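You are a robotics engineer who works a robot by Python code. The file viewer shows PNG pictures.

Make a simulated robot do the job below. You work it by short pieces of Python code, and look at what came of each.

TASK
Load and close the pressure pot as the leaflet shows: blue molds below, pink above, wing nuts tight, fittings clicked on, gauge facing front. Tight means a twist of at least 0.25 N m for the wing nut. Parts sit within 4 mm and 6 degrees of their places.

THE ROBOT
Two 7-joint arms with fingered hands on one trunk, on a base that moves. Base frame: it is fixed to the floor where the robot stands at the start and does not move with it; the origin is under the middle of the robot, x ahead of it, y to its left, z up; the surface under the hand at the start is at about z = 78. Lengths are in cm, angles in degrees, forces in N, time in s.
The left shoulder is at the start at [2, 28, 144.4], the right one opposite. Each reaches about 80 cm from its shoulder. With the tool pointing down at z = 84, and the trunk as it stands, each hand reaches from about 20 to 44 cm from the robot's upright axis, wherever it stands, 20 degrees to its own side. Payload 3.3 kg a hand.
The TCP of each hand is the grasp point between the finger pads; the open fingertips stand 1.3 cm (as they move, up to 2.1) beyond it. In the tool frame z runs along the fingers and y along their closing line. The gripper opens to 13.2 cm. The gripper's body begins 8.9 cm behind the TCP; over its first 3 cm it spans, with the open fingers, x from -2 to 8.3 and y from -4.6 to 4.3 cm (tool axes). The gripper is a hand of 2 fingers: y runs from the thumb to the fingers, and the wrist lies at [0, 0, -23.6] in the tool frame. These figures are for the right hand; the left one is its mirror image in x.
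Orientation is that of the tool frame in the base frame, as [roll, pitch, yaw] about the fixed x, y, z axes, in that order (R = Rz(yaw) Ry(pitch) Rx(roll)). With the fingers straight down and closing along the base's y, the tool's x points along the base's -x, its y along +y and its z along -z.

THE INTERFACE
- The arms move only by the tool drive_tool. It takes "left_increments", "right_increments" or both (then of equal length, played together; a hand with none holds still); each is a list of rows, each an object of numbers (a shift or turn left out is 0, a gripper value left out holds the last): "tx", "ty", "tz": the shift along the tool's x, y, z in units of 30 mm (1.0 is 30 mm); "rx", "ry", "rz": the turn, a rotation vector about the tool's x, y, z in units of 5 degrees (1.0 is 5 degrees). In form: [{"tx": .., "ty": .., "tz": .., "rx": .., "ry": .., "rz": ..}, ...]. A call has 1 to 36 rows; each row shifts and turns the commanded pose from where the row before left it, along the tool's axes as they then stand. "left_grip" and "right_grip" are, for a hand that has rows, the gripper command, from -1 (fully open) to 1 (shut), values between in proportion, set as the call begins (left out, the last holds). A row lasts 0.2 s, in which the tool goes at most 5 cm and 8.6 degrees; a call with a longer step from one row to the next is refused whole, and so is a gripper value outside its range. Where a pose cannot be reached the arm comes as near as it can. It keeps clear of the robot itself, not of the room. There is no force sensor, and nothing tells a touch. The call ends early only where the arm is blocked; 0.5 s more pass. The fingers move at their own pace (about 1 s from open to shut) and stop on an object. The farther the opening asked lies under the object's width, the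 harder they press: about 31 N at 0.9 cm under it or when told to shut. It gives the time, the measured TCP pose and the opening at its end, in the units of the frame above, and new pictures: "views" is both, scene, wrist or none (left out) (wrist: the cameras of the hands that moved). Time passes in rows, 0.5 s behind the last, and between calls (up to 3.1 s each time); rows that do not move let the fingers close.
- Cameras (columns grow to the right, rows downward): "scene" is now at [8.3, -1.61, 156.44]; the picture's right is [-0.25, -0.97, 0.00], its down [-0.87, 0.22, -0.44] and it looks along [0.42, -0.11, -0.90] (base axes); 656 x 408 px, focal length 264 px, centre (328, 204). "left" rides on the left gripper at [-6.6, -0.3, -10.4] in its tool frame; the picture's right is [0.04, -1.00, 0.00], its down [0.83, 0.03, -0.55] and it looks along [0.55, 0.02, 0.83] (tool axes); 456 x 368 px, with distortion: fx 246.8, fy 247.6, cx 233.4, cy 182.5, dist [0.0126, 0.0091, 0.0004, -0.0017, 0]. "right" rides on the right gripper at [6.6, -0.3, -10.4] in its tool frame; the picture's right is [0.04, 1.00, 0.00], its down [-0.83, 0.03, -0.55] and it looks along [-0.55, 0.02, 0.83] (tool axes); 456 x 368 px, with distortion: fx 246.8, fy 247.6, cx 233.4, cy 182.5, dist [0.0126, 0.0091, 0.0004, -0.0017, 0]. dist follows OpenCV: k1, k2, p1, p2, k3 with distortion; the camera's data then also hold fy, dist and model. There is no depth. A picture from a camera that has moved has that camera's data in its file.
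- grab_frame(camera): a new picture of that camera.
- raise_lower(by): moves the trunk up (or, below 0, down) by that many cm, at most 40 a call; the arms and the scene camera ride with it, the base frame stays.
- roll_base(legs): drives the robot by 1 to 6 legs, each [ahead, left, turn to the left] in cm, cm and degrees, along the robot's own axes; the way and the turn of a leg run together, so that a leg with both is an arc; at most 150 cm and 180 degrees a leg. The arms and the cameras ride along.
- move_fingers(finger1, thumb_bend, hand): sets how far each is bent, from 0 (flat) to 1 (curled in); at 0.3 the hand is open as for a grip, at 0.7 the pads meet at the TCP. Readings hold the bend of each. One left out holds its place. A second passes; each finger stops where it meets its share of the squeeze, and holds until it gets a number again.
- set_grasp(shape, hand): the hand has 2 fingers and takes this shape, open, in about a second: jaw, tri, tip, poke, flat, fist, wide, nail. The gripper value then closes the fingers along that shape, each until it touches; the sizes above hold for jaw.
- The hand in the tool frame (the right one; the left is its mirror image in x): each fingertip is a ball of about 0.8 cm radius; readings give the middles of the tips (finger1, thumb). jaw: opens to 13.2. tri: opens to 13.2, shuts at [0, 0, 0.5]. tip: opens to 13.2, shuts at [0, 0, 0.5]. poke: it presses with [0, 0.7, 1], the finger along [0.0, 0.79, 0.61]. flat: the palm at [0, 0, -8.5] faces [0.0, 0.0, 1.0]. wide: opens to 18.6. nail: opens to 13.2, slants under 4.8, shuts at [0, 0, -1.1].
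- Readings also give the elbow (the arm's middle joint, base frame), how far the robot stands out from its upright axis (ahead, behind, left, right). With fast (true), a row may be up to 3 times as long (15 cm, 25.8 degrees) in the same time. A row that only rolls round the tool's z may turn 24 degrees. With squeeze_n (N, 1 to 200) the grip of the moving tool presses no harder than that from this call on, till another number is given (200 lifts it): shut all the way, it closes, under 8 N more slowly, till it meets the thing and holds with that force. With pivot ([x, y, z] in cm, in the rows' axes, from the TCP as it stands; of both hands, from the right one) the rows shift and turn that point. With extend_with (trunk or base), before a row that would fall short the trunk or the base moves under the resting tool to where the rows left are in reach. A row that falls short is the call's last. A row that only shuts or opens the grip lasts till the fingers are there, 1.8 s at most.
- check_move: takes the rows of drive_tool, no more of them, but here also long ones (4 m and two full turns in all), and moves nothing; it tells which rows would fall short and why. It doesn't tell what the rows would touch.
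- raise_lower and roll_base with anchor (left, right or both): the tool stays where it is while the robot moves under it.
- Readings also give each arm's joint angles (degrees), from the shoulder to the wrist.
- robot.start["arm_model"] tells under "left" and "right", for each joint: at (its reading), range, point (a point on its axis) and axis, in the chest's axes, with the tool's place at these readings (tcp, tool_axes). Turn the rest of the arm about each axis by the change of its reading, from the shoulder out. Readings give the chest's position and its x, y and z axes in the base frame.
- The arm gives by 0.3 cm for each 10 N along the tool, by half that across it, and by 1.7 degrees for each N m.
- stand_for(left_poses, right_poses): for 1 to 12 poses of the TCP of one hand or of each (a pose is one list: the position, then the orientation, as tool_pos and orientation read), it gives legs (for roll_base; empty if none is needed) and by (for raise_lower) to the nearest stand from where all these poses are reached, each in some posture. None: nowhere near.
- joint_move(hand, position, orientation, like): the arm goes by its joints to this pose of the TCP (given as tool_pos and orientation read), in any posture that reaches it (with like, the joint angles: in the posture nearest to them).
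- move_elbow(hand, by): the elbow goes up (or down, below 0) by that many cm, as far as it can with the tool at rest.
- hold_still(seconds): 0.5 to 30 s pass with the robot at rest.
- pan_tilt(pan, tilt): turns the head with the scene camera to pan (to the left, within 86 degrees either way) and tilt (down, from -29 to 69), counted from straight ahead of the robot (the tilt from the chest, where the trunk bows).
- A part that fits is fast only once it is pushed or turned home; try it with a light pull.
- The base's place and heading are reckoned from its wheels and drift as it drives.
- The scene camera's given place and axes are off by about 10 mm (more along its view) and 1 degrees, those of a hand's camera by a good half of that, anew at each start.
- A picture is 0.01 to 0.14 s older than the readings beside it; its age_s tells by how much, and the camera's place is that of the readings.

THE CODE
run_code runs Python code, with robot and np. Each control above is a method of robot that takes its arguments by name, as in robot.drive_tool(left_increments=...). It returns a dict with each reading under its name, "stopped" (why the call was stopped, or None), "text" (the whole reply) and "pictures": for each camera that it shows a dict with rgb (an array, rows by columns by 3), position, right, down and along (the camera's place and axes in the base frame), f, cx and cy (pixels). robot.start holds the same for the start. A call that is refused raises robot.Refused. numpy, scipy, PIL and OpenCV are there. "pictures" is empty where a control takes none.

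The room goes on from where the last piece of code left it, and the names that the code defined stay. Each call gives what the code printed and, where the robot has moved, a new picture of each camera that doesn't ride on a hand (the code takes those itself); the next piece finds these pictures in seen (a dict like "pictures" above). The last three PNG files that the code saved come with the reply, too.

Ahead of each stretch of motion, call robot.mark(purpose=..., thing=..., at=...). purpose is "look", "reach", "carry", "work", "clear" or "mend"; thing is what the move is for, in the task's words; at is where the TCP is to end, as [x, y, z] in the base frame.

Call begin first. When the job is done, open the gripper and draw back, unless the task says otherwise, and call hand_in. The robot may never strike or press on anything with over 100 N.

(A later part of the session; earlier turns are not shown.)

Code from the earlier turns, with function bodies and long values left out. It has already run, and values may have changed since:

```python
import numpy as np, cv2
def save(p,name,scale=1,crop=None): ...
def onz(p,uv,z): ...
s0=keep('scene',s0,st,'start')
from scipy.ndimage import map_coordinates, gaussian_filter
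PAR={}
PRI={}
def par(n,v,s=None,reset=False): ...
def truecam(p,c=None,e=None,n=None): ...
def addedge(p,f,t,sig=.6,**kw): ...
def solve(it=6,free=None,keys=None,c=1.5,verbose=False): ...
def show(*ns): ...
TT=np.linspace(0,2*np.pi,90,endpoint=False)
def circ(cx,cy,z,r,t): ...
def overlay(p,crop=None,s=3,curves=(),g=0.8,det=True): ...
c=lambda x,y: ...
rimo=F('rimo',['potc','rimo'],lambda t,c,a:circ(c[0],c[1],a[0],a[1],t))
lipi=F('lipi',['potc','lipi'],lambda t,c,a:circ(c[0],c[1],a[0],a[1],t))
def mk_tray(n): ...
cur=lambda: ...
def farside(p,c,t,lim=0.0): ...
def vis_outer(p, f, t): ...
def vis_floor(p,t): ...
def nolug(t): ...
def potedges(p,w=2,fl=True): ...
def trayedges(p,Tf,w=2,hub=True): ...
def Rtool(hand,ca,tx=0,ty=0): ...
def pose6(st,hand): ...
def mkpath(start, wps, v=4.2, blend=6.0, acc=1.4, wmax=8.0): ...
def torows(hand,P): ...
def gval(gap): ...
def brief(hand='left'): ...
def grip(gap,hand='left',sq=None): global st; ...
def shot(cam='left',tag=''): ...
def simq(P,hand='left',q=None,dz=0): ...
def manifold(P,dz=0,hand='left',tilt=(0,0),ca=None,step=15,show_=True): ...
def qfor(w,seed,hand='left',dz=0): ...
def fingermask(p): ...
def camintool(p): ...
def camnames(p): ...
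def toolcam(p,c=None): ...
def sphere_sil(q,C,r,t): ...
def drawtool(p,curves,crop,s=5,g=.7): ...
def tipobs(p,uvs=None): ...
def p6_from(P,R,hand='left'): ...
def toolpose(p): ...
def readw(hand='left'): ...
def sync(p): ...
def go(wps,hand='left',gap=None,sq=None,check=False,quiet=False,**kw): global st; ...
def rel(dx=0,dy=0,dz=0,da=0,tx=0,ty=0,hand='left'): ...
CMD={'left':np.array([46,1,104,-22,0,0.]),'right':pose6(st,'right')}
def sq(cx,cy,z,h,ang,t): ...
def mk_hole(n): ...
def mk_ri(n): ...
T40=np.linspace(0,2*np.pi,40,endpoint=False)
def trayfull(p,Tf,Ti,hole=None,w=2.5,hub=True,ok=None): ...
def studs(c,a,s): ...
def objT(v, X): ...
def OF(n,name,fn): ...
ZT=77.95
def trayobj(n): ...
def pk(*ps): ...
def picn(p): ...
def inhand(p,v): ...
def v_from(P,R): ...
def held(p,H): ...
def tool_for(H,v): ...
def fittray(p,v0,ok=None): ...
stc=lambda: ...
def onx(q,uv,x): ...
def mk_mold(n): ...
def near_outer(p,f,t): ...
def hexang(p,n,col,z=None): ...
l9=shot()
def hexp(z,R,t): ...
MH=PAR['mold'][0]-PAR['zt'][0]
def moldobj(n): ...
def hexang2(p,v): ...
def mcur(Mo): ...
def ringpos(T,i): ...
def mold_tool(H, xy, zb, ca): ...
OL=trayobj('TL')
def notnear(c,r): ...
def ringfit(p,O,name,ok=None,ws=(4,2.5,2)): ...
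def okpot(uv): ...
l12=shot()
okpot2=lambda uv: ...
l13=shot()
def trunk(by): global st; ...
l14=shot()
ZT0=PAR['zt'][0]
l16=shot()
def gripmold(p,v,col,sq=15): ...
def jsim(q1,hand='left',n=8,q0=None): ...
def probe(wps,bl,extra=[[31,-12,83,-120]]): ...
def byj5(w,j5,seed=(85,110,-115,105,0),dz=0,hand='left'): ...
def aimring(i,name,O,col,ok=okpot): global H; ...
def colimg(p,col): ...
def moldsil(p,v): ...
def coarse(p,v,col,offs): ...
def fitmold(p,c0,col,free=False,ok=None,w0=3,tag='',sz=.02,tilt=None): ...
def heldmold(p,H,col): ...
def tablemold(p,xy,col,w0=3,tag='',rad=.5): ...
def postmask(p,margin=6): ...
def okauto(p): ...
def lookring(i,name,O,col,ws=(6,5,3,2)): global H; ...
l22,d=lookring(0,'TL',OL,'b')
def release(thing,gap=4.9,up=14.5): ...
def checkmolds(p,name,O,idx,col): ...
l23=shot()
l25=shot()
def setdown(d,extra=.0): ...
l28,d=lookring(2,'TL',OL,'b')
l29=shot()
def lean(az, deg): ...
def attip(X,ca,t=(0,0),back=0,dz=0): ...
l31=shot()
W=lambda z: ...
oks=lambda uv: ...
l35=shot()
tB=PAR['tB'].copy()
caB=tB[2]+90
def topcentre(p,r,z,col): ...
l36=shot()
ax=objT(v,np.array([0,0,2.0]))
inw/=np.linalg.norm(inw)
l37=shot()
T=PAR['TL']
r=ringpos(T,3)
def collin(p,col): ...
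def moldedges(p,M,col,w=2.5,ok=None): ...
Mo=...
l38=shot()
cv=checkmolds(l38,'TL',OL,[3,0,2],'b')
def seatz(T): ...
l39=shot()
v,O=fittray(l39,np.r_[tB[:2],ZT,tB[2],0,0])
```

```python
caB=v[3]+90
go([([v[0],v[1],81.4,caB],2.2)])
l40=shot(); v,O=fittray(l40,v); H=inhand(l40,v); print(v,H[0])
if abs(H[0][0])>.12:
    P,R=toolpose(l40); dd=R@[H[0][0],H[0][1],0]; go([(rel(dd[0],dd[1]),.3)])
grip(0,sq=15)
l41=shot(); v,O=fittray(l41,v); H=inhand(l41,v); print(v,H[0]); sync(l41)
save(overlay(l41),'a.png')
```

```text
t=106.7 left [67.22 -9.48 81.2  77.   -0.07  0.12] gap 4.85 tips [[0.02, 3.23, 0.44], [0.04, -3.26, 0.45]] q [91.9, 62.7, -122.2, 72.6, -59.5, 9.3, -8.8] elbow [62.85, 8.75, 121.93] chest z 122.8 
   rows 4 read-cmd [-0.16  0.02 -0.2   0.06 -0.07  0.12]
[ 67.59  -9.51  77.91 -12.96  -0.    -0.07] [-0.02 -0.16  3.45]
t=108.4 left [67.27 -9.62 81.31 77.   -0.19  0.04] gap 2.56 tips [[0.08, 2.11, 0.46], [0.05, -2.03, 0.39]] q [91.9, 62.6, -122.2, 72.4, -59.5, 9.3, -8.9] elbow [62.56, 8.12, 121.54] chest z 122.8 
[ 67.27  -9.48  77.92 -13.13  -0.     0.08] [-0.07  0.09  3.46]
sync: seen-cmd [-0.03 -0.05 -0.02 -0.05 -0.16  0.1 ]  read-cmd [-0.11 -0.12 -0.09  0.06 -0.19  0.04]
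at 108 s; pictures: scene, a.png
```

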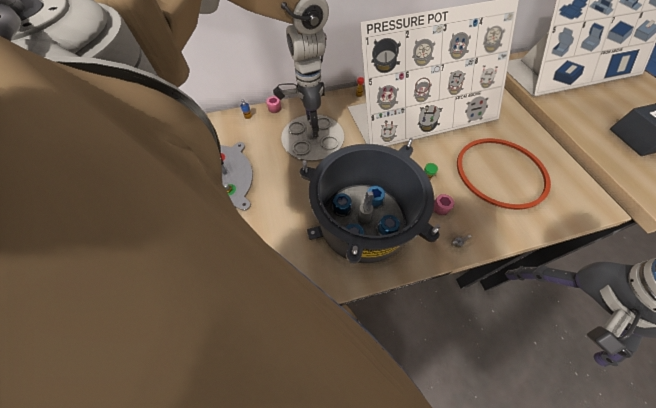

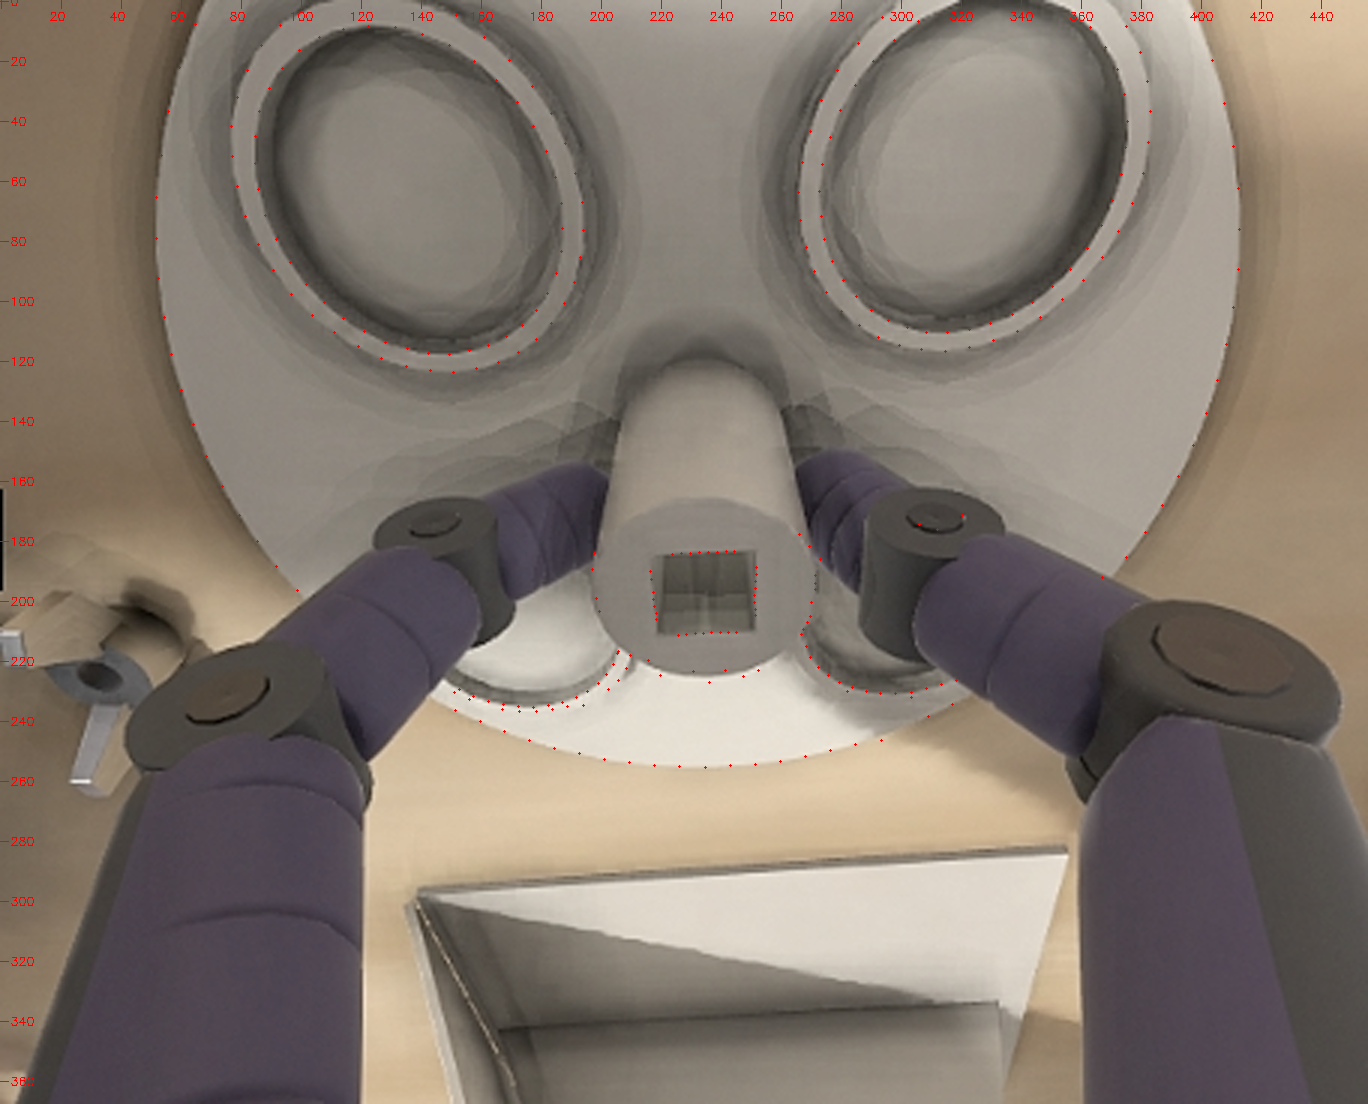

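```python
pc=PAR['potc'].copy(); pa=PAR['pota'][0]
W=lambda z:tool_for(H,[pc[0],pc[1],z,pa,0,0])
robot.mark(purpose='carry',thing='second tray',at=[float(x) for x in W(84.05)[:3]])
wps=[(rel(-.3,.3,6),2.5),[62,-8,100.3,caB],W(96.8),W(92.3)]
P=go(wps,check=True,v=3.5,blend=[3,4,2.5]); print(np.round(simq(P)[::3]))
go(wps,v=3.5,blend=[3,4,2.5])
def rimfit(p,extra=(),ws=(6,4,2.5,2),lip=False):
    PRI[picn(p)]=(np.zeros(6),np.array([.12,.12,.12,.1,.1,.1])); T2=np.linspace(0,2*np.pi,220)
    for w in ws:
        addedge(p,rimo,nolug(vis_outer(p,rimo,T2)),w=w,thr=8,pol=1)
        if lip: addedge(p,lipi,T2,w=min(w,4),thr=6,pol=1)
        solve(3,free=[picn(p)]+list(extra),keys=[k for k in pk(p) if extra or k[1] in('rimo','lipi')])
l42=shot(); rimfit(l42); v,O=fittray(l42,held(l42,H)); print(PAR[picn(l42)],v,pc,pa,inhand(l42,v)[0],H[0])
save(overlay(l42,curves=[rimo(TT)]+stc(),g=.7),'a.png')
```

```text
16 rows; every row is in reach
[[  67.  -10.   81.   77.   91.   61. -122.   70.  -59.   11.  -10.    0.    0.   63.    8.  121.]
 [  67.   -9.   88.   77.  103.   66. -121.   78.  -71.    9.   -9.    0.    0.   63.   10.  124.]
 [  63.   -8.   97.   77.  129.   65. -134.   93.  -81.   15.    2.    0.    0.   63.   12.  130.]
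 [  54.   -8.  100.   77.  136.   59. -133.  114.  -79.   19.   27.    0.    0.   62.   11.  133.]
 [  44.   -8.  100.   78.  131.   46. -125.  126.  -71.   19.   54.    0.    0.   58.    6.  136.]
 [  37.   -8.   97.   78.  123.   34. -121.  129.  -65.   13.   70.    0.    0.   54.    0.  135.]]
t=112.1 left [36.47 -8.55 95.72 78.3  -0.33 -0.14] gap 2.48 tips [[-0.06, 1.92, 0.46], [0.05, -2.03, 0.39]] q [120.2, 34.5, -118.9, 130.0, -66.4, 10.5, 72.0] elbow [53.36, -0.18, 133.85] chest z 122.72 
   rows 16 read-cmd [-0.2  -0.11 -0.04 -0.06 -0.18 -0.16]
[ 0.1  -0.03  0.05 -0.01 -0.03 -0.01] [ 36.48  -8.31  92.31 -14.21   0.05  -0.49] [36.6  -8.37] -11.652513801652942 [-0.15  0.11  3.48] [-0.07  0.09  3.46]
at 112 s; pictures: scene, a.png
```

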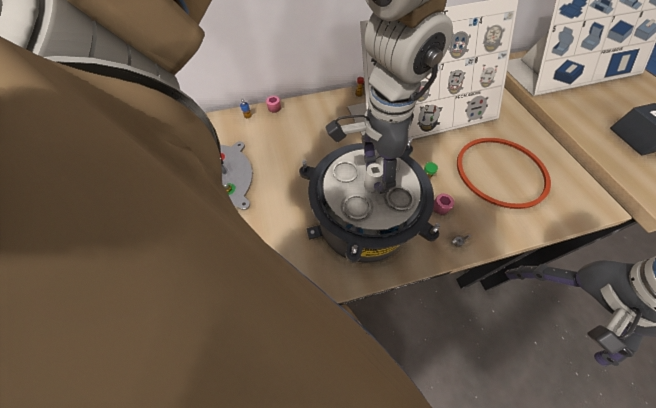

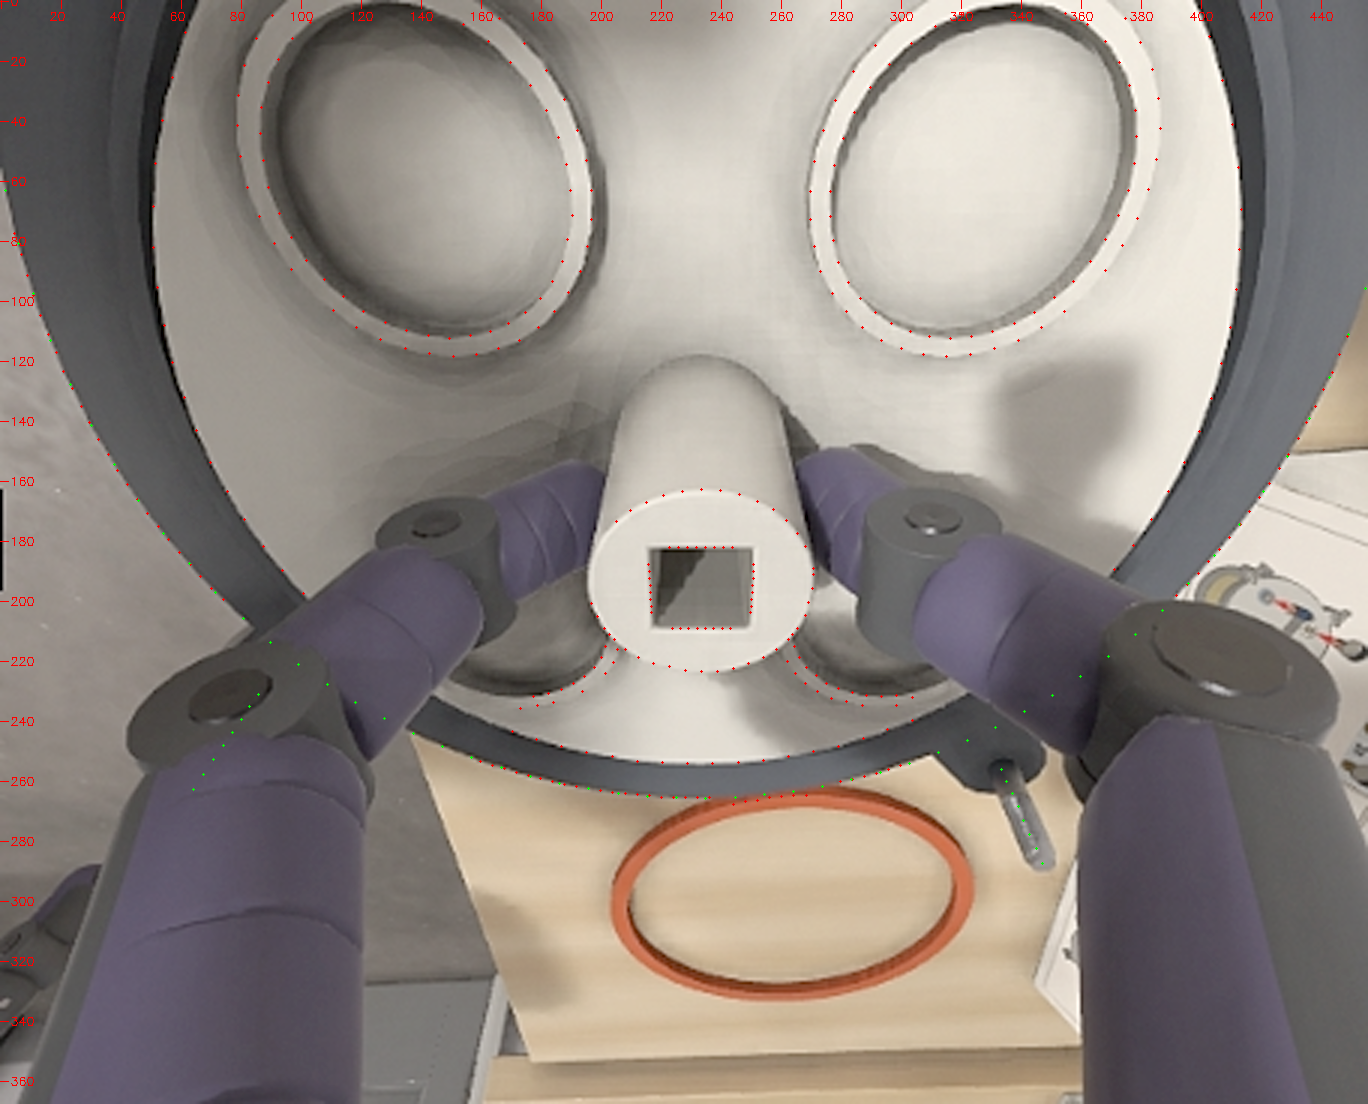

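```python
sync(l42); H=inhand(l42,v); W=lambda z:tool_for(H,[pc[0],pc[1],z,pa,0,0])
go([(W(91.1),.9),(W(88.8),1.0),(W(84.15),1.8)],blend=.3)
l43=shot(); rimfit(l43,lip=True); v,O=fittray(l43,held(l43,H)); print(PAR[picn(l43)],v,inhand(l43,v)[0],H[0])
save(overlay(l43,g=.7),'a.png')
```

```text
sync: seen-cmd [-0.13 -0.03  0.03 -0.04 -0.01 -0.26]  read-cmd [-0.2  -0.11 -0.04 -0.06 -0.18 -0.16]
t=114.0 left [36.66 -8.56 87.57 80.9  -0.12  0.53] gap 2.47 tips [[-0.06, 1.92, 0.46], [0.0, -1.96, 0.43]] q [106.0, 33.6, -123.5, 124.4, -61.9, -3.5, 69.1] elbow [53.52, -2.57, 127.75] chest z 122.72 
   rows 7 read-cmd [-0.04 -0.04 -0.06  0.02  0.11  0.29]
[ 0.05 -0.03  0.04 -0.01 -0.02 -0.01] [ 36.62  -8.32  84.1  -11.79   0.03   0.05] [-0.18  0.12  3.48] [-0.15  0.11  3.48]
at 114 s; pictures: scene, a.png
```

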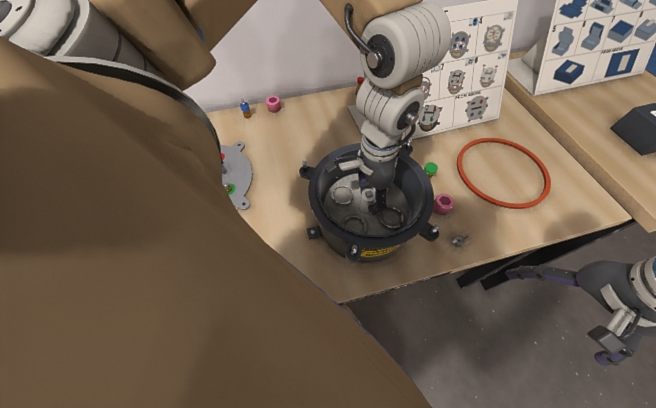

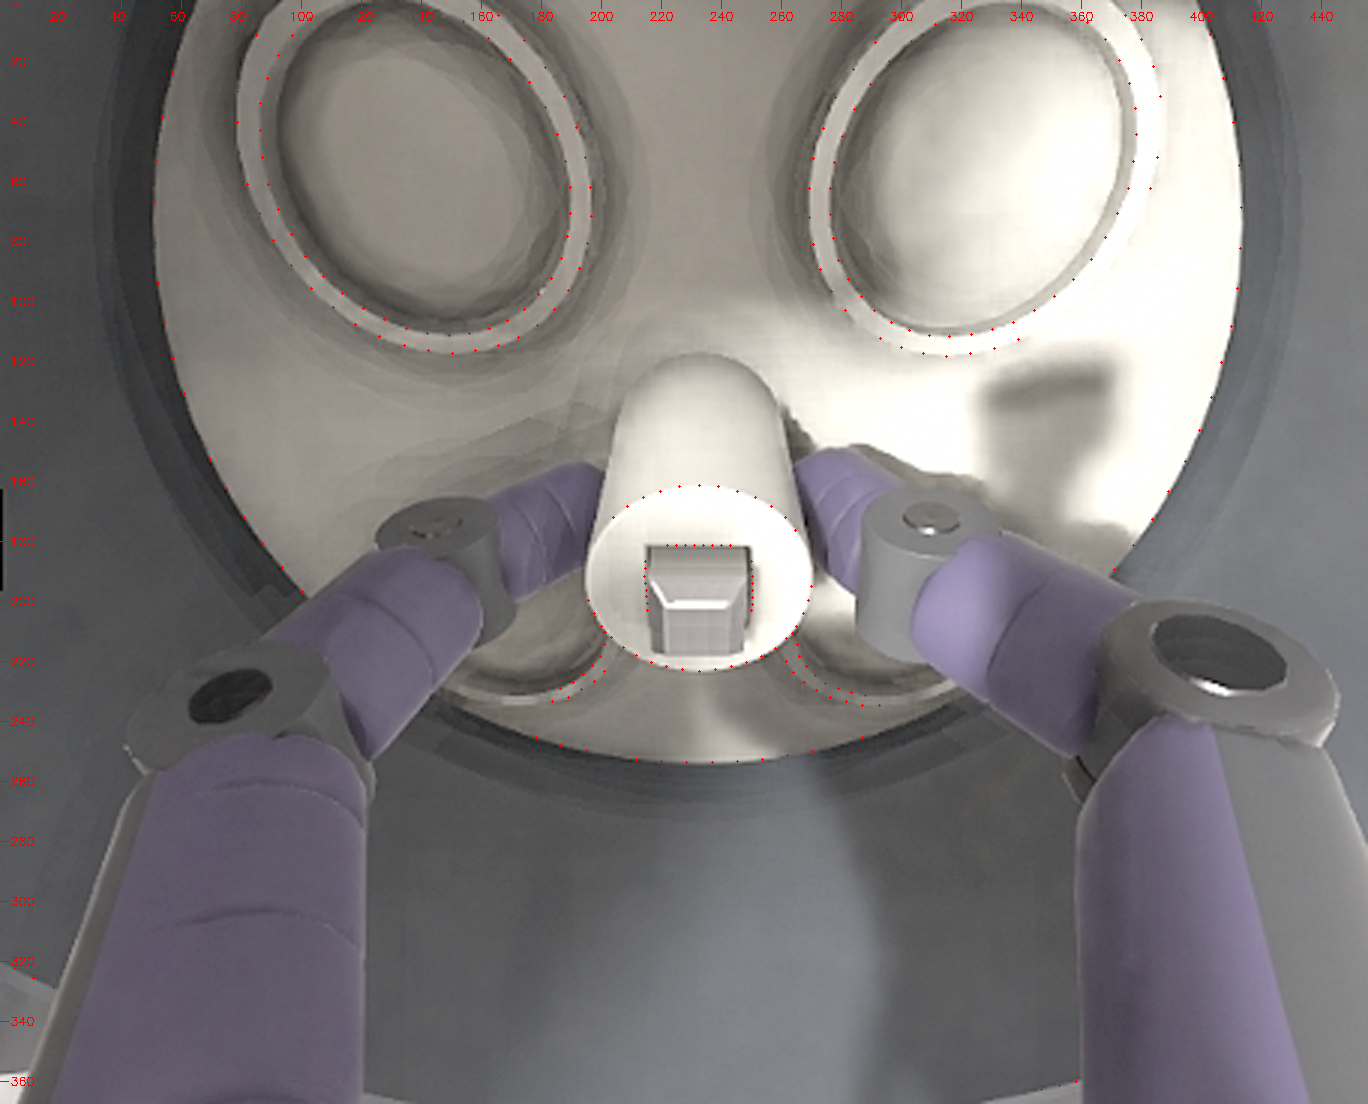

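```python
release('second tray',4.2,9.5)
l44=shot(); rimfit(l44,lip=True); v,O=fittray(l44,np.r_[pc,84.05,pa,0,0]); print(v); sync(l44)
par('TU',np.r_[v[:4],0,0],[.04,.04,.04,.4,.01,.01],reset=True); OU=trayobj('TU')
save(overlay(l44,g=.7),'a.png')
p3=onz(truecam(s0),c(251,300),ZT0+MH); print('p3',p3,onz(truecam(l14),(239,-4),ZT0+MH))
for w in [[62.75,44.4,80.6,60],[62.75,44.4,86,60],[79.5,38.5,80.6,90]]:
    print(w)
    for j5 in (20,0,-20,-40,-60,-70): print('    ',np.round(byj5(w,j5,seed=(70,125,-130,95,0))))
```

```text
t=115.0 left [36.68 -8.56 87.55 80.9  -0.1   0.62] gap 4.26 tips [[-0.04, 3.06, 0.54], [-0.06, -3.0, 0.54]] q [106.0, 33.7, -123.5, 124.3, -61.8, -3.5, 68.9] elbow [53.65, -2.64, 127.78] chest z 122.72 
t=116.3 left [36.56 -8.46 96.99 81.   -0.33  0.46] gap 4.25 tips [[0.03, 2.95, 0.49], [-0.06, -3.0, 0.54]] q [121.5, 36.4, -116.9, 130.1, -67.9, 13.1, 73.4] elbow [54.16, 0.67, 134.18] chest z 122.69 
   rows 5 read-cmd [-0.14  0.06 -0.14  0.12 -0.11  0.22]
[ 36.61  -8.32  84.08 -11.75   0.05  -0.1 ]
sync: seen-cmd [ 0.03  0.05 -0.04 -0.02  0.04  0.26]  read-cmd [-0.14  0.06 -0.14  0.12 -0.11  0.22]
p3 [79.68 39.96 81.16] [79.05 40.02 81.16]
[62.75, 44.4, 80.6, 60]
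     [  49.  117. -162.   99.   20.    9.  -62.    0.   60.   35.  129.]
     [  58.  129. -153.  100.    0.   10.  -72.    0.   57.   39.  130.]
     [  67.  139. -143.   99.  -20.    9.  -82.    0.   53.   43.  129.]
     [  78.  149. -133.   97.  -40.    5.  -92.    0.   49.   46.  126.]
     [  91.  157. -120.   94.  -60.   -2. -101.    0.   46.   48.  121.]
     [  98.  160. -113.   92.  -70.   -8. -106.    0.   44.   48.  118.]
[62.75, 44.4, 86, 60]
     [  34.  124. -150.  105.   20.   13.  -64.    0.   59.   34.  134.]
     [  45.  134. -143.  106.    0.   14.  -72.    0.   56.   38.  135.]
     [  56.  144. -135.  105.  -20.   13.  -80.    0.   52.   42.  134.]
     [  67.  152. -126.  104.  -40.   10.  -88.    0.   48.   46.  131.]
     [  80.  158. -115.  102.  -60.    4.  -96.    0.   45.   48.  126.]
     [  87.  161. -109.  100.  -70.   -0.  -99.    0.   44.   48.  123.]
[79.5, 38.5, 80.6, 90]
     [  50.  102. -156.   62.   20.   34.   -7.    0.   64.   30.  124.]
     [  59.  107. -149.   63.    0.   36.  -23.    0.   63.   32.  124.]
     [  70.  112. -144.   62.  -20.   34.  -38.    0.   62.   34.  124.]
     [  83.  115. -139.   57.  -40.   30.  -54.    0.   61.   35.  122.]
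     [  99.  119. -132.   48.  -60.   20.  -72.    0.   61.   36.  119.]
     [ 108.  120. -126.   40.  -70.   10.  -84.    0.   60.   36.  117.]
at 116 s; pictures: scene, a.png
```

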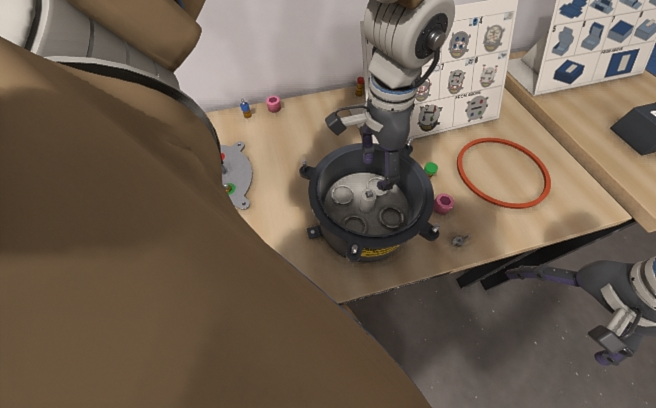

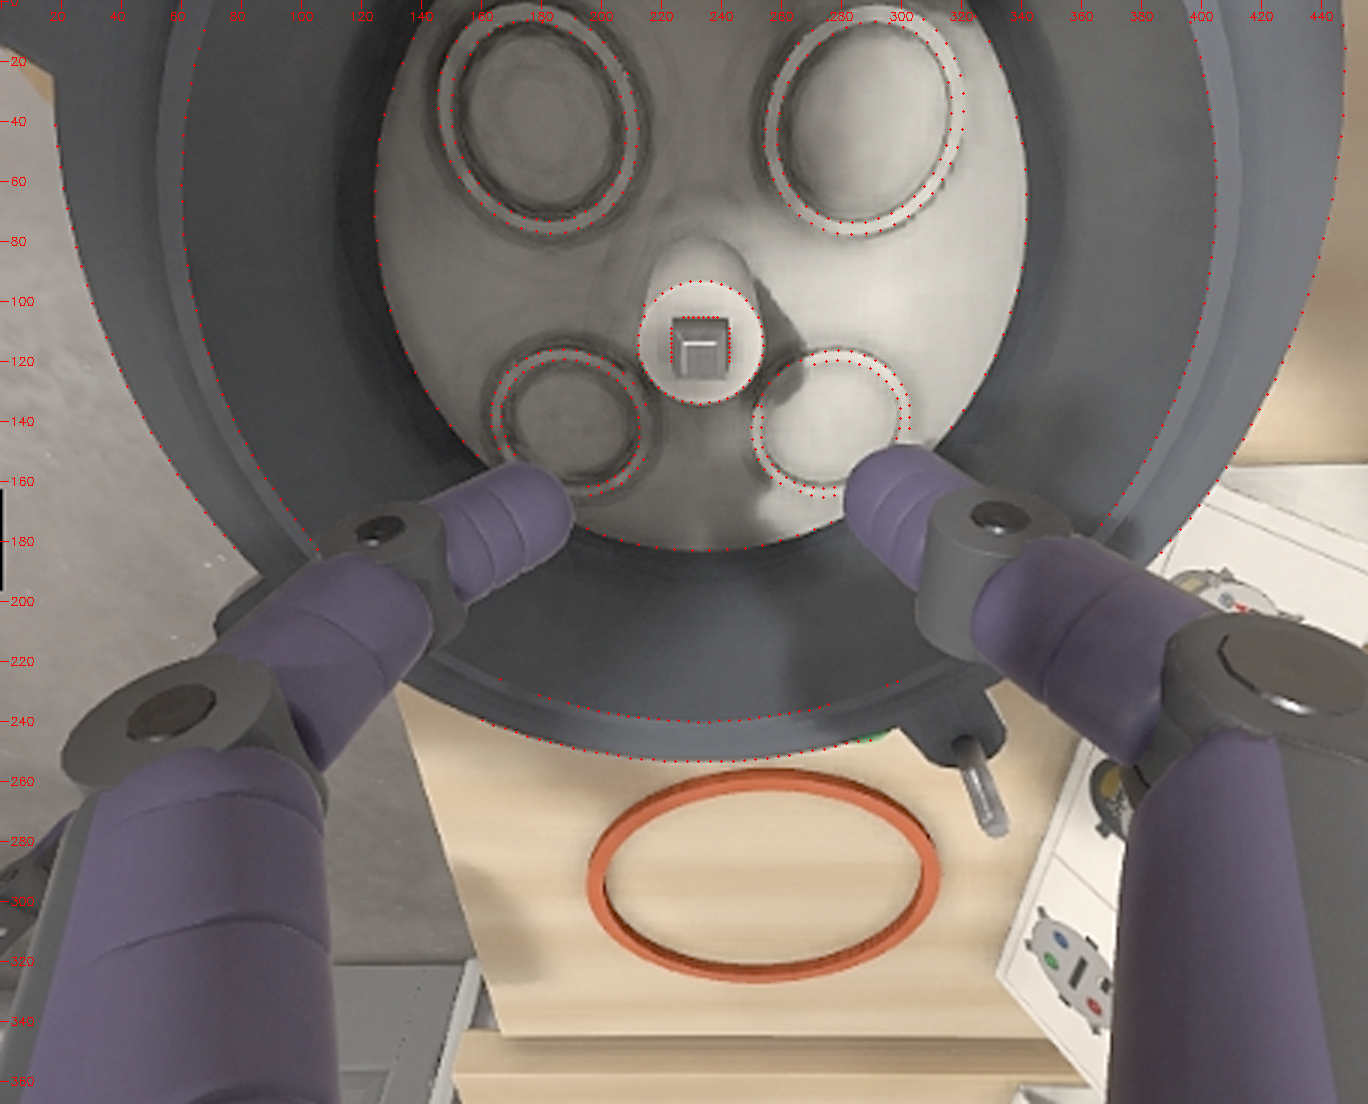

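```python
p1=PAR['p1t'][:2].copy()
robot.mark(purpose='reach',thing='pink mold',at=[float(p1[0]),float(p1[1]),80.5])
go([[31.8,-25.5,97,118],[p1[0],p1[1],91,123],[p1[0],p1[1],85.5,123]],gap=5.7,blend=[4,3])
l45=shot(); v,Mo=tablemold(l45,p1,'p',rad=.8); print(v,p1); sync(l45)
save(overlay(l45,curves=mcur(Mo)),'a.png')
```

```text
t=119.5 left [ 30.99 -27.41  85.54 123.1   -0.03  -0.14] gap 5.61 tips [[-0.01, 3.6, 0.51], [-0.03, -3.7, 0.55]] q [95.4, 1.6, -124.5, 55.6, -62.9, 22.0, 83.1] elbow [38.62, -8.77, 123.6] chest z 122.69 
   rows 10 read-cmd [ 0.02 -0.29  0.04  0.1  -0.03 -0.14]
[ 30.93 -27.17  78.1   -9.9    0.     0.  ] [ 30.97 -27.12]
sync: seen-cmd [-0.05 -0.27  0.08  0.07  0.07 -0.17]  read-cmd [ 0.02 -0.29  0.04  0.1  -0.03 -0.14]
at 119 s; pictures: scene, a.png
```

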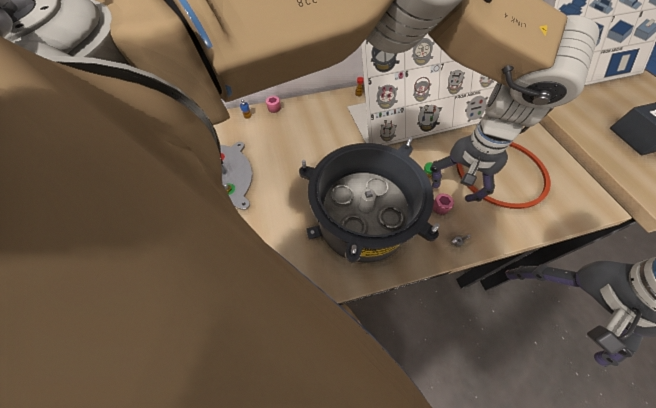

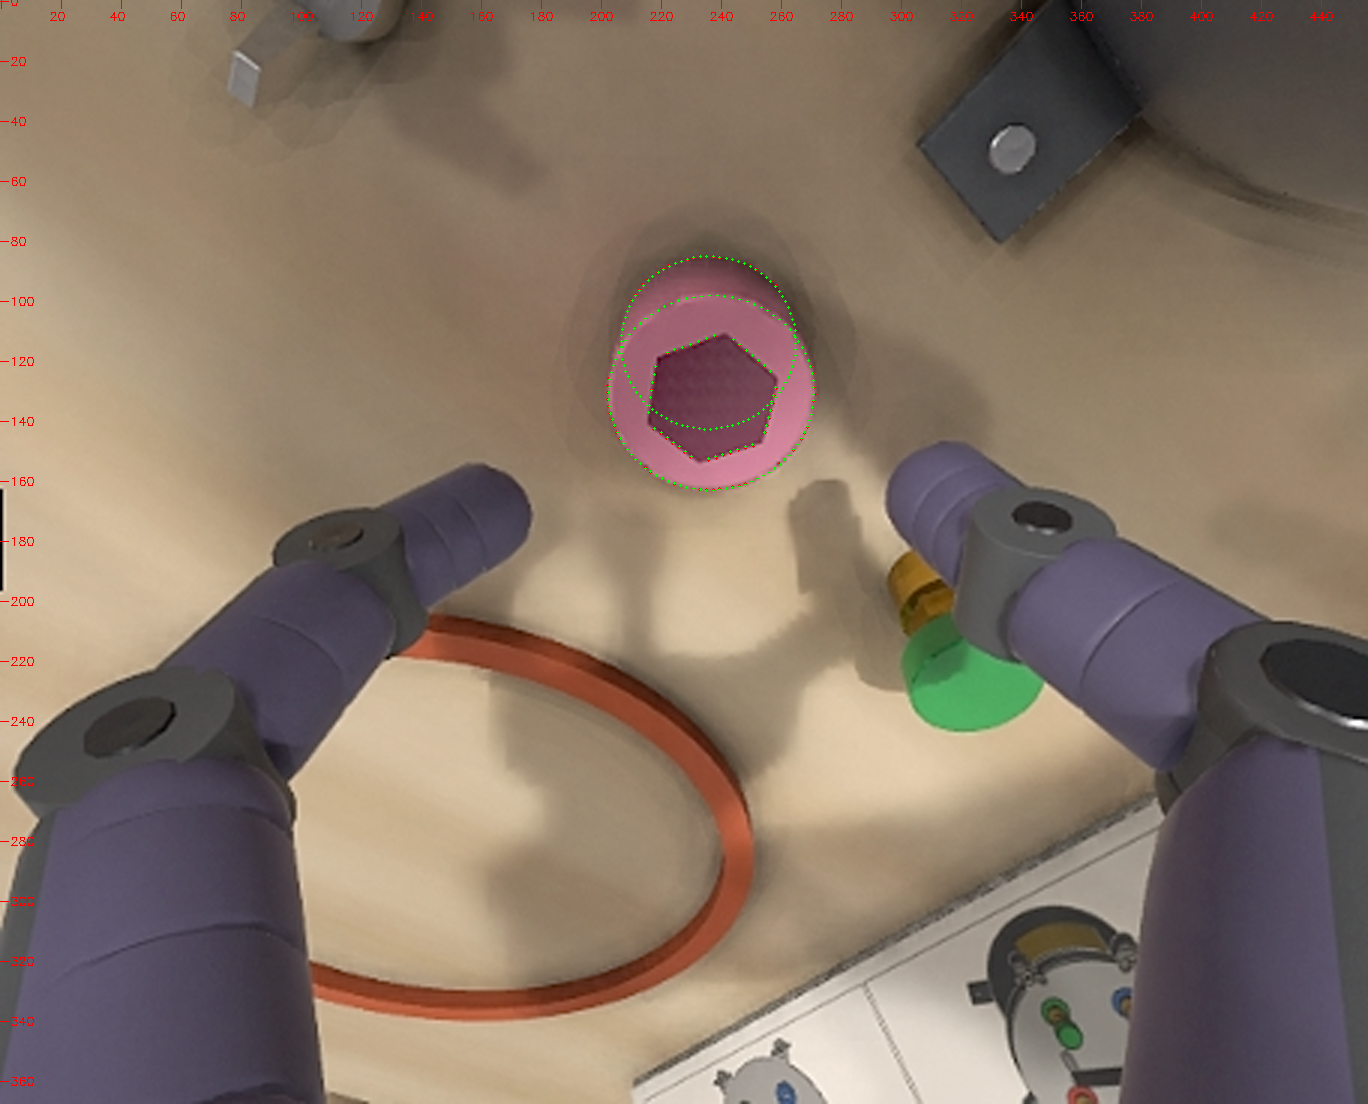

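```python
def pickmold(v,col,ca,t=(0,0),z=79.8,sq=12):
    global H
    go([(attip([v[0],v[1],z],ca,t),2.2)],quiet=True)
    p=shot(); v,Mo=tablemold(p,v,col); P,R=toolpose(p); o=R.T@(v[:3]+[0,0,z-ZT0]-P); print('axis at tip height, tool frame',o)
    assert abs(o[0])<.6 and abs(o[1])<.55
    if abs(o[0])>.13:
        dd=R@[o[0],o[1],0]; go([(rel(dd[0],dd[1]),.3)],quiet=True); p=shot(); v,Mo=tablemold(p,v,col)
    p2,H,Mo=gripmold(p,v,col,sq); vv,_=heldmold(p2,H,col); H=inhand(p2,vv); print('in hand (free fit)',H[0]); return p2
pickmold(v,'p',123)
TU=PAR['TU'].copy(); r=ringpos(TU,1); zs=seatz(TU); ca=TU[3]+135
W=lambda z:mold_tool(H,r,z,ca)
robot.mark(purpose='carry',thing='pink mold',at=[float(x) for x in W(zs)[:3]])
go([rel(.3,.3,16.3),W(94.6),(W(zs+1.4),2.6)],blend=[3.5,2.5])
l46,d=lookring(1,'TU',OU,'p')
```

```text
rows 4 read-cmd [-0.1   0.19 -0.03 -0.1  -0.22 -0.02]
axis at tip height, tool frame [0.14 0.07 0.49]
   rows 1 read-cmd [-0.04  0.11 -0.08 -0.1  -0.28  0.06]
t=122.6 left [ 30.92 -27.22  80.17 122.9   -0.28   0.06] gap 3.78 tips [[0.05, 2.59, 0.45], [-0.01, -2.57, 0.38]] q [87.7, -0.6, -126.9, 48.4, -58.3, 20.4, 81.0] elbow [37.37, -8.8, 119.23] chest z 122.69 
in hand [-0.03  0.04  2.09]
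sync: seen-cmd [ 0.   -0.03 -0.08 -0.07 -0.22  0.05]  read-cmd [-0.02  0.1  -0.1  -0.1  -0.28  0.06]
in hand (free fit) [-0.04  0.06  2.08]
t=126.4 left [ 33.22  -3.15  88.22 123.5   -0.42  -0.28] gap 3.74 tips [[0.05, 2.59, 0.45], [-0.01, -2.57, 0.38]] q [102.7, 28.1, -117.8, 137.7, -67.6, -9.5, 130.7] elbow [51.24, -4.47, 127.18] chest z 122.82 
   rows 14 read-cmd [-0.27  0.32  0.08  0.25  0.06  0.25]
pic [ 0.17  0.13  0.02 -0.04 -0.01  0.01] TU [ 36.59  -8.32  84.08 -11.55]
ring-mold [ 0.09 -0.25 -1.44] tilt [0.13 0.07] in hand [-0.    0.08  2.17] was [-0.04  0.06  2.08] tool-cmd [-0.12  0.28  0.13  0.15  0.23  0.32]
at 126 s; pictures: scene, a.png
```

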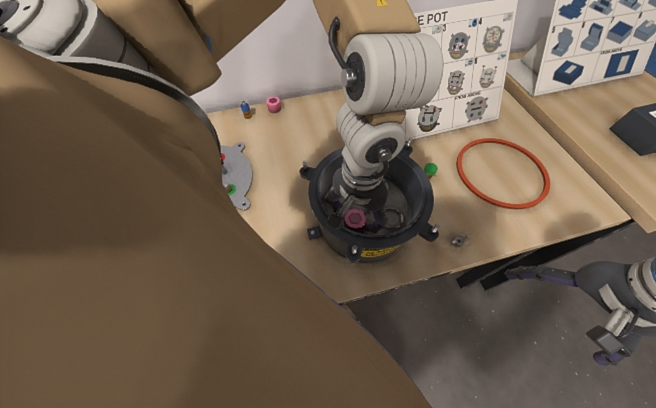

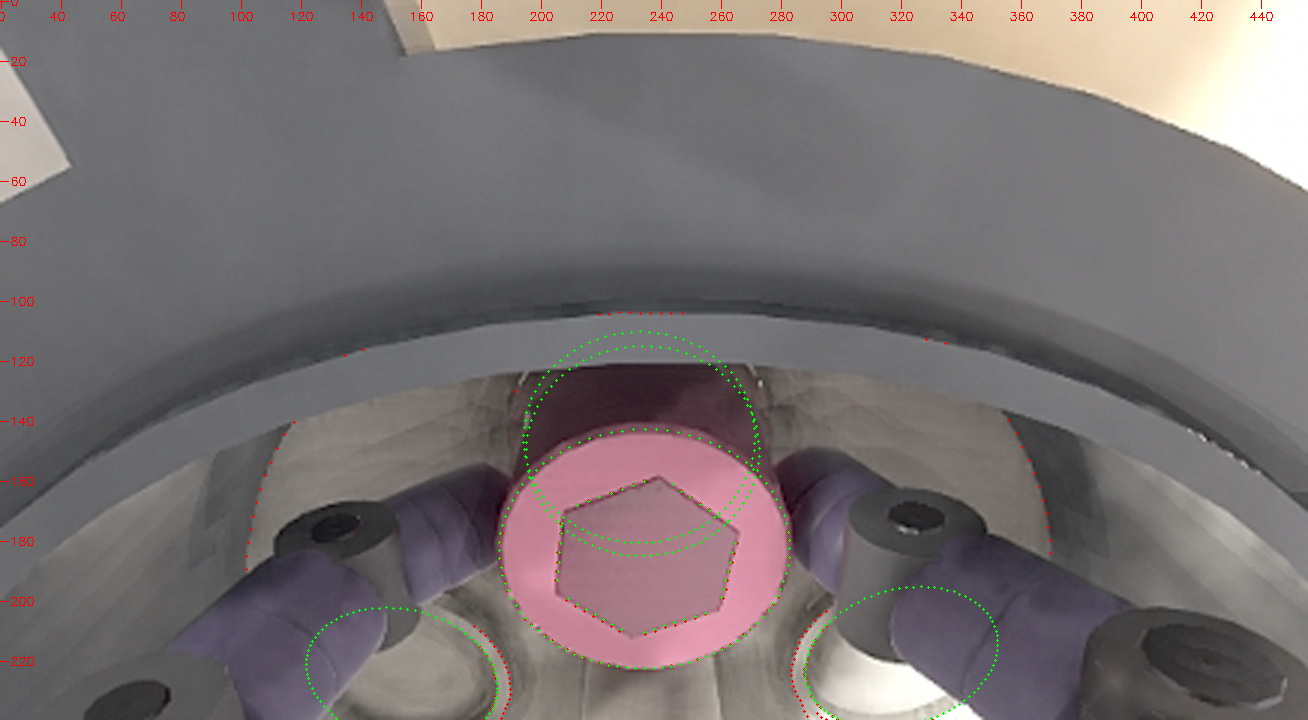

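```python
def okupper(p):
    base=okauto(p); q=truecam(p)
    def ok(uv):
        X=onz(q,uv,PAR['lipi'][0]); return base(uv)&(np.hypot(*(X[:,:2]-PAR['potc']).T)<PAR['lipi'][1]-.15)
    return ok
def lookring(i,name,O,col,ws=(6,5,3,2)):
    global H
    p=shot(); return p,fitring(p,i,name,O,col,ws)
def fitring(p,i,name,O,col,ws=(6,5,3,2)):
    global H
    PRI[picn(p)]=(np.zeros(6),np.array([.12,.12,.12,.1,.1,.1])); ok=okupper(p); ringfit(p,O,name,ok,ws=ws)
    okm=lambda uv:np.hypot(*(onz(truecam(p),uv,PAR['lipi'][0])[:,:2]-PAR['potc']).T)<PAR['lipi'][1]-.1
    for w in (2.5,2):
        addedge(p,O[0][1],T40,w=w,thr=8,pol=-1,ok=lambda uv:okm(uv)&(map_coordinates(collin(p,col),[uv[:,1],uv[:,0]],order=1)<15)); solve(3,free=[picn(p),name],keys=[k for k in pk(p) if not k[1].startswith('m')])
    P,R=toolpose(p); v=held(p,H); s,v=coarse(p,v,col,[R@[x,y,0]-[0,0,z] for x in np.arange(-.3,.31,.1) for y in (-.1,0,.1) for z in np.arange(-.2,.61,.1)])
    v,Mo=fitmold(p,v,col,free=True,tilt=1.5,ok=okm); T=PAR[name]; r=ringpos(T,i)
    d=np.r_[r-v[:2],seatz(T)-v[2]]; w=p6_from(*toolpose(p))
    print('pic',PAR[picn(p)],name,T[:4]); print('ring-mold',d,'tilt',v[4:],'in hand',inhand(p,v)[0],'was',H[0],'tool-cmd',w-CMD['left']); H=inhand(p,v)
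    save(overlay(p,None,3,curves=mcur(Mo)+[f(TT) for f in O[1]]+[lipi(TT),O[0][1](T40)],g=.7),'a.png')
    return d
d=fitring(l46,1,'TU',OU,'p')
```

```text
pic [ 0.18  0.09  0.02  0.06 -0.01  0.02] TU [ 36.59  -8.32  84.08 -11.7 ]
ring-mold [ 0.1  -0.26 -1.42] tilt [0.04 0.  ] in hand [-0.    0.08  2.17] was [-0.    0.08  2.17] tool-cmd [-0.12  0.29  0.11  0.16  0.13  0.28]
at 126 s; pictures: a.png
```

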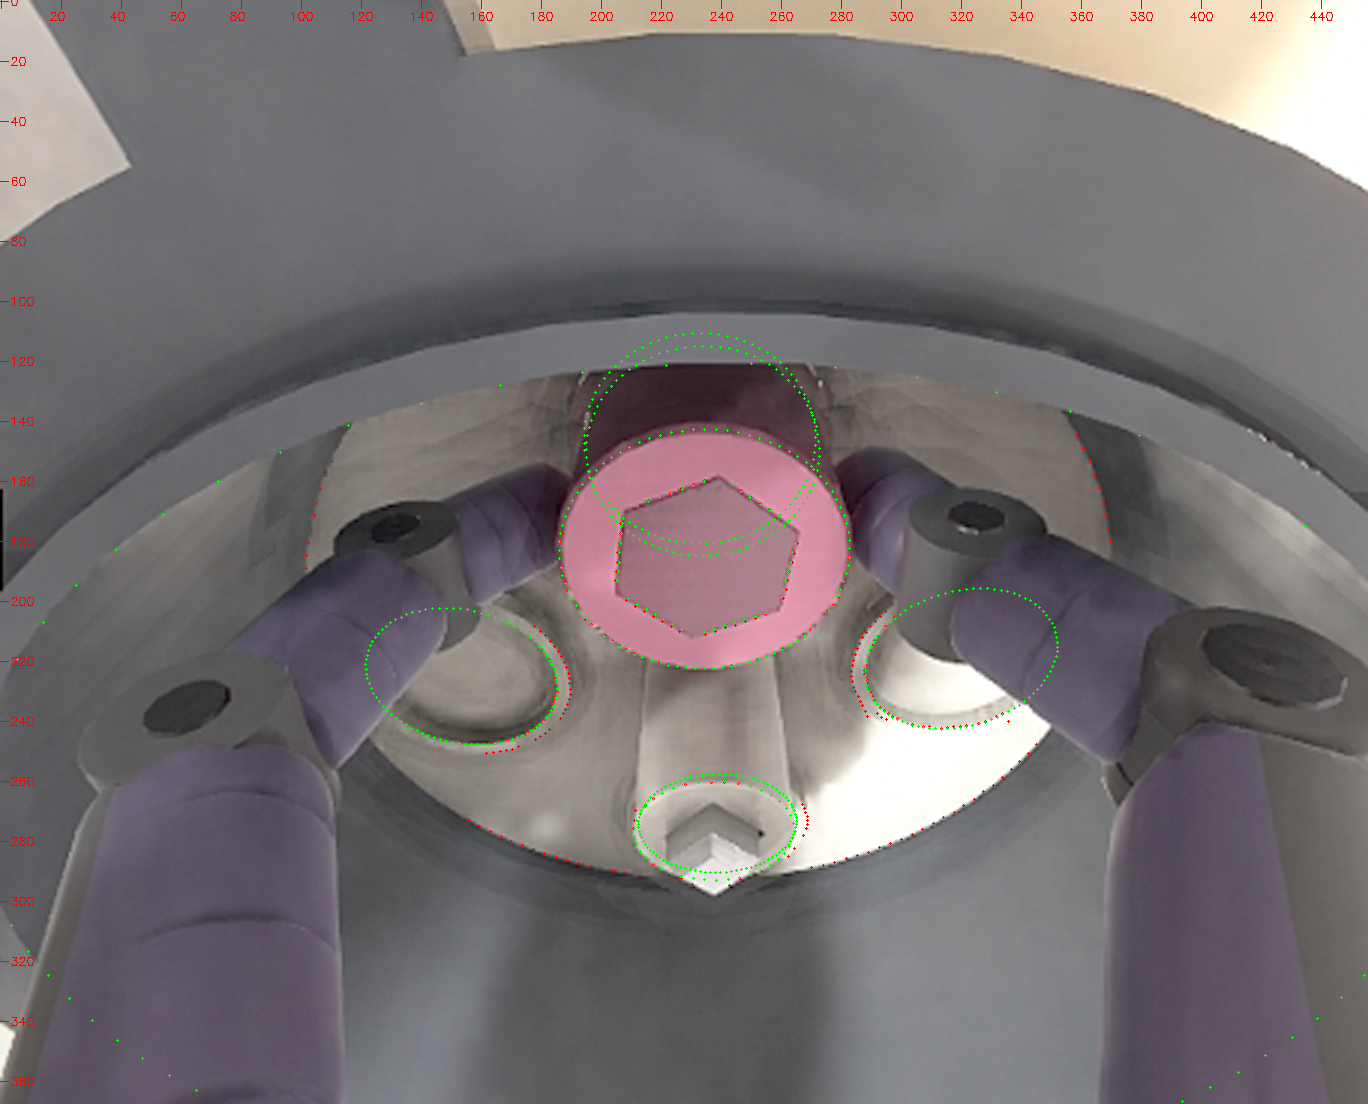

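```python
def setdown(d,extra=0.):
    go([(rel(d[0],d[1],min(0,d[2]+.8)),.4),(rel(d[0],d[1],d[2]+extra),.5)],blend=.05,quiet=True)
sync(l46); setdown(d)
l47,d=lookring(1,'TU',OU,'p')
```

```text
sync: seen-cmd [-0.12  0.29  0.11  0.16  0.13  0.28]  read-cmd [-0.27  0.32  0.08  0.25  0.06  0.25]
   rows 4 read-cmd [-0.18 -0.09 -0.1   0.09 -0.08 -0.02]
pic [ 0.13  0.05  0.01 -0.75  0.08  0.08] TU [ 36.6   -8.33  84.08 -11.91]
ring-mold [-0.03  0.06 -0.13] tilt [-3.61 -1.44] in hand [0.09 0.1  2.11] was [-0.    0.08  2.17] tool-cmd [0.05 0.02 0.07 0.12 0.59 0.62]
at 128 s; pictures: scene, a.png
```

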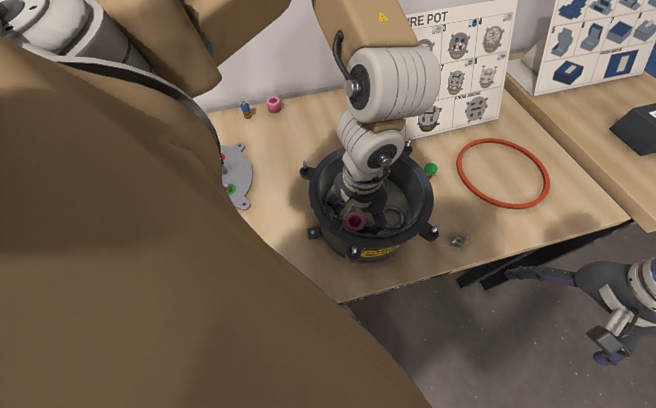

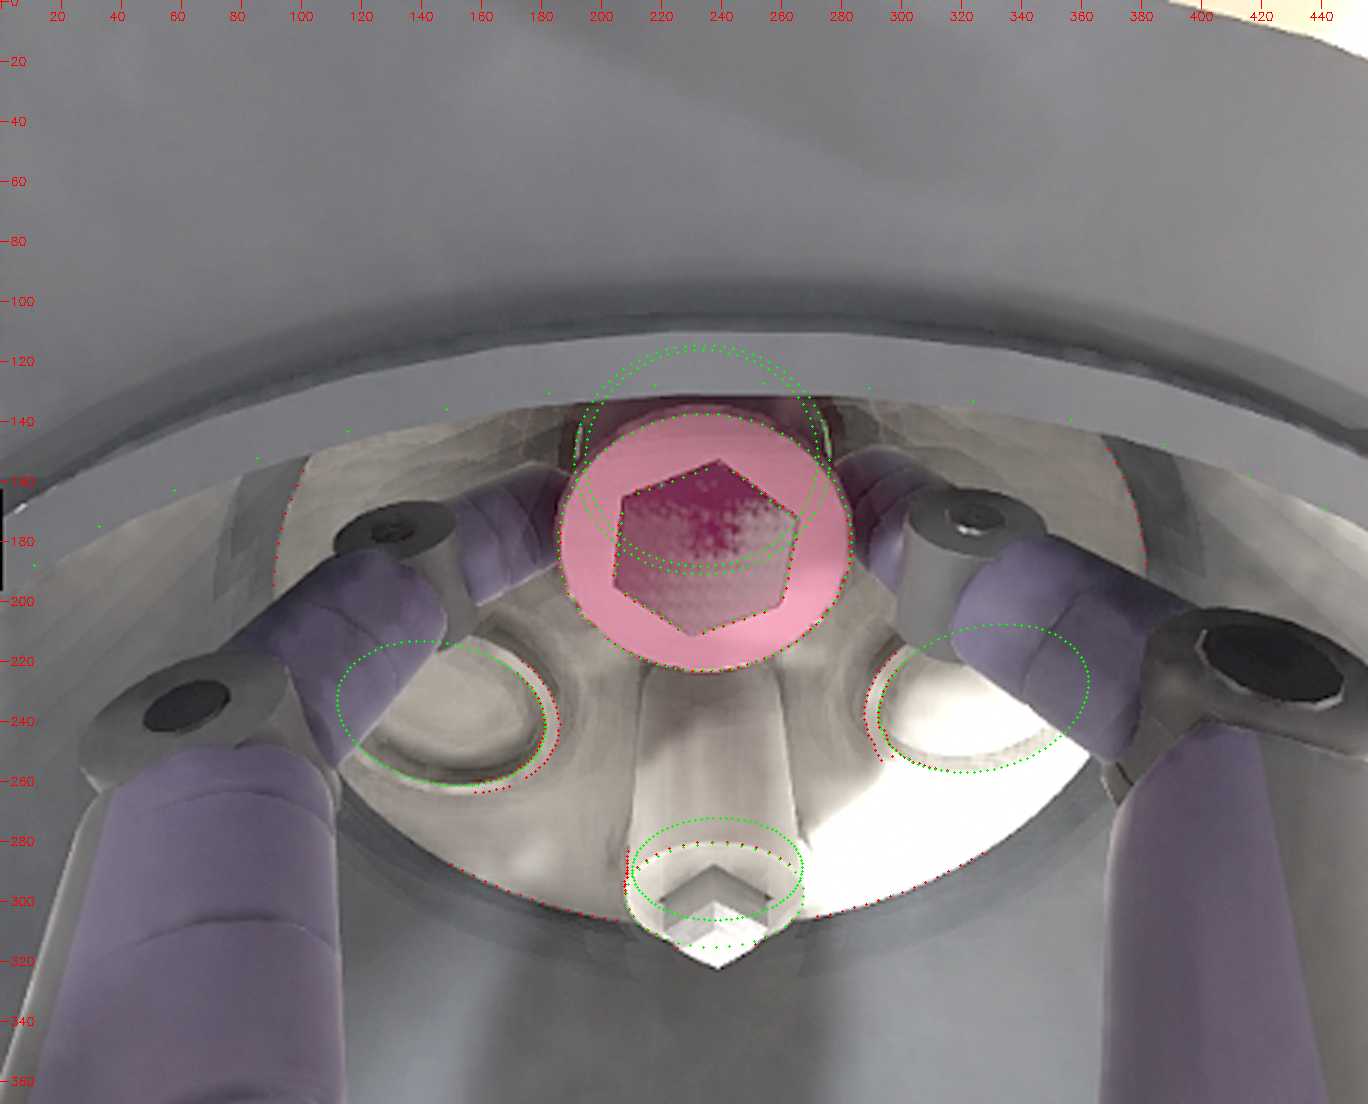

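```python
ca=CMD['left'][3]; u=np.array([np.cos(np.radians(ca)),np.sin(np.radians(ca))])
go([(rel(*(u*.22),0),.3)],quiet=True)
l48,d=lookring(1,'TU',OU,'p')
```

```text
rows 1 read-cmd [ 0.02 -0.11 -0.06  0.09 -0.16 -0.08]
pic [ 0.22 -0.02 -0.02 -0.47  0.09  0.13] TU [ 36.59  -8.34  84.08 -12.2 ]
ring-mold [ 0.03 -0.08  0.03] tilt [-0.4   0.19] in hand [0.01 0.08 2.15] was [0.09 0.1  2.11] tool-cmd [ 0.15 -0.09 -0.05  0.01  0.25  0.39]
at 128 s; pictures: scene, a.png
```

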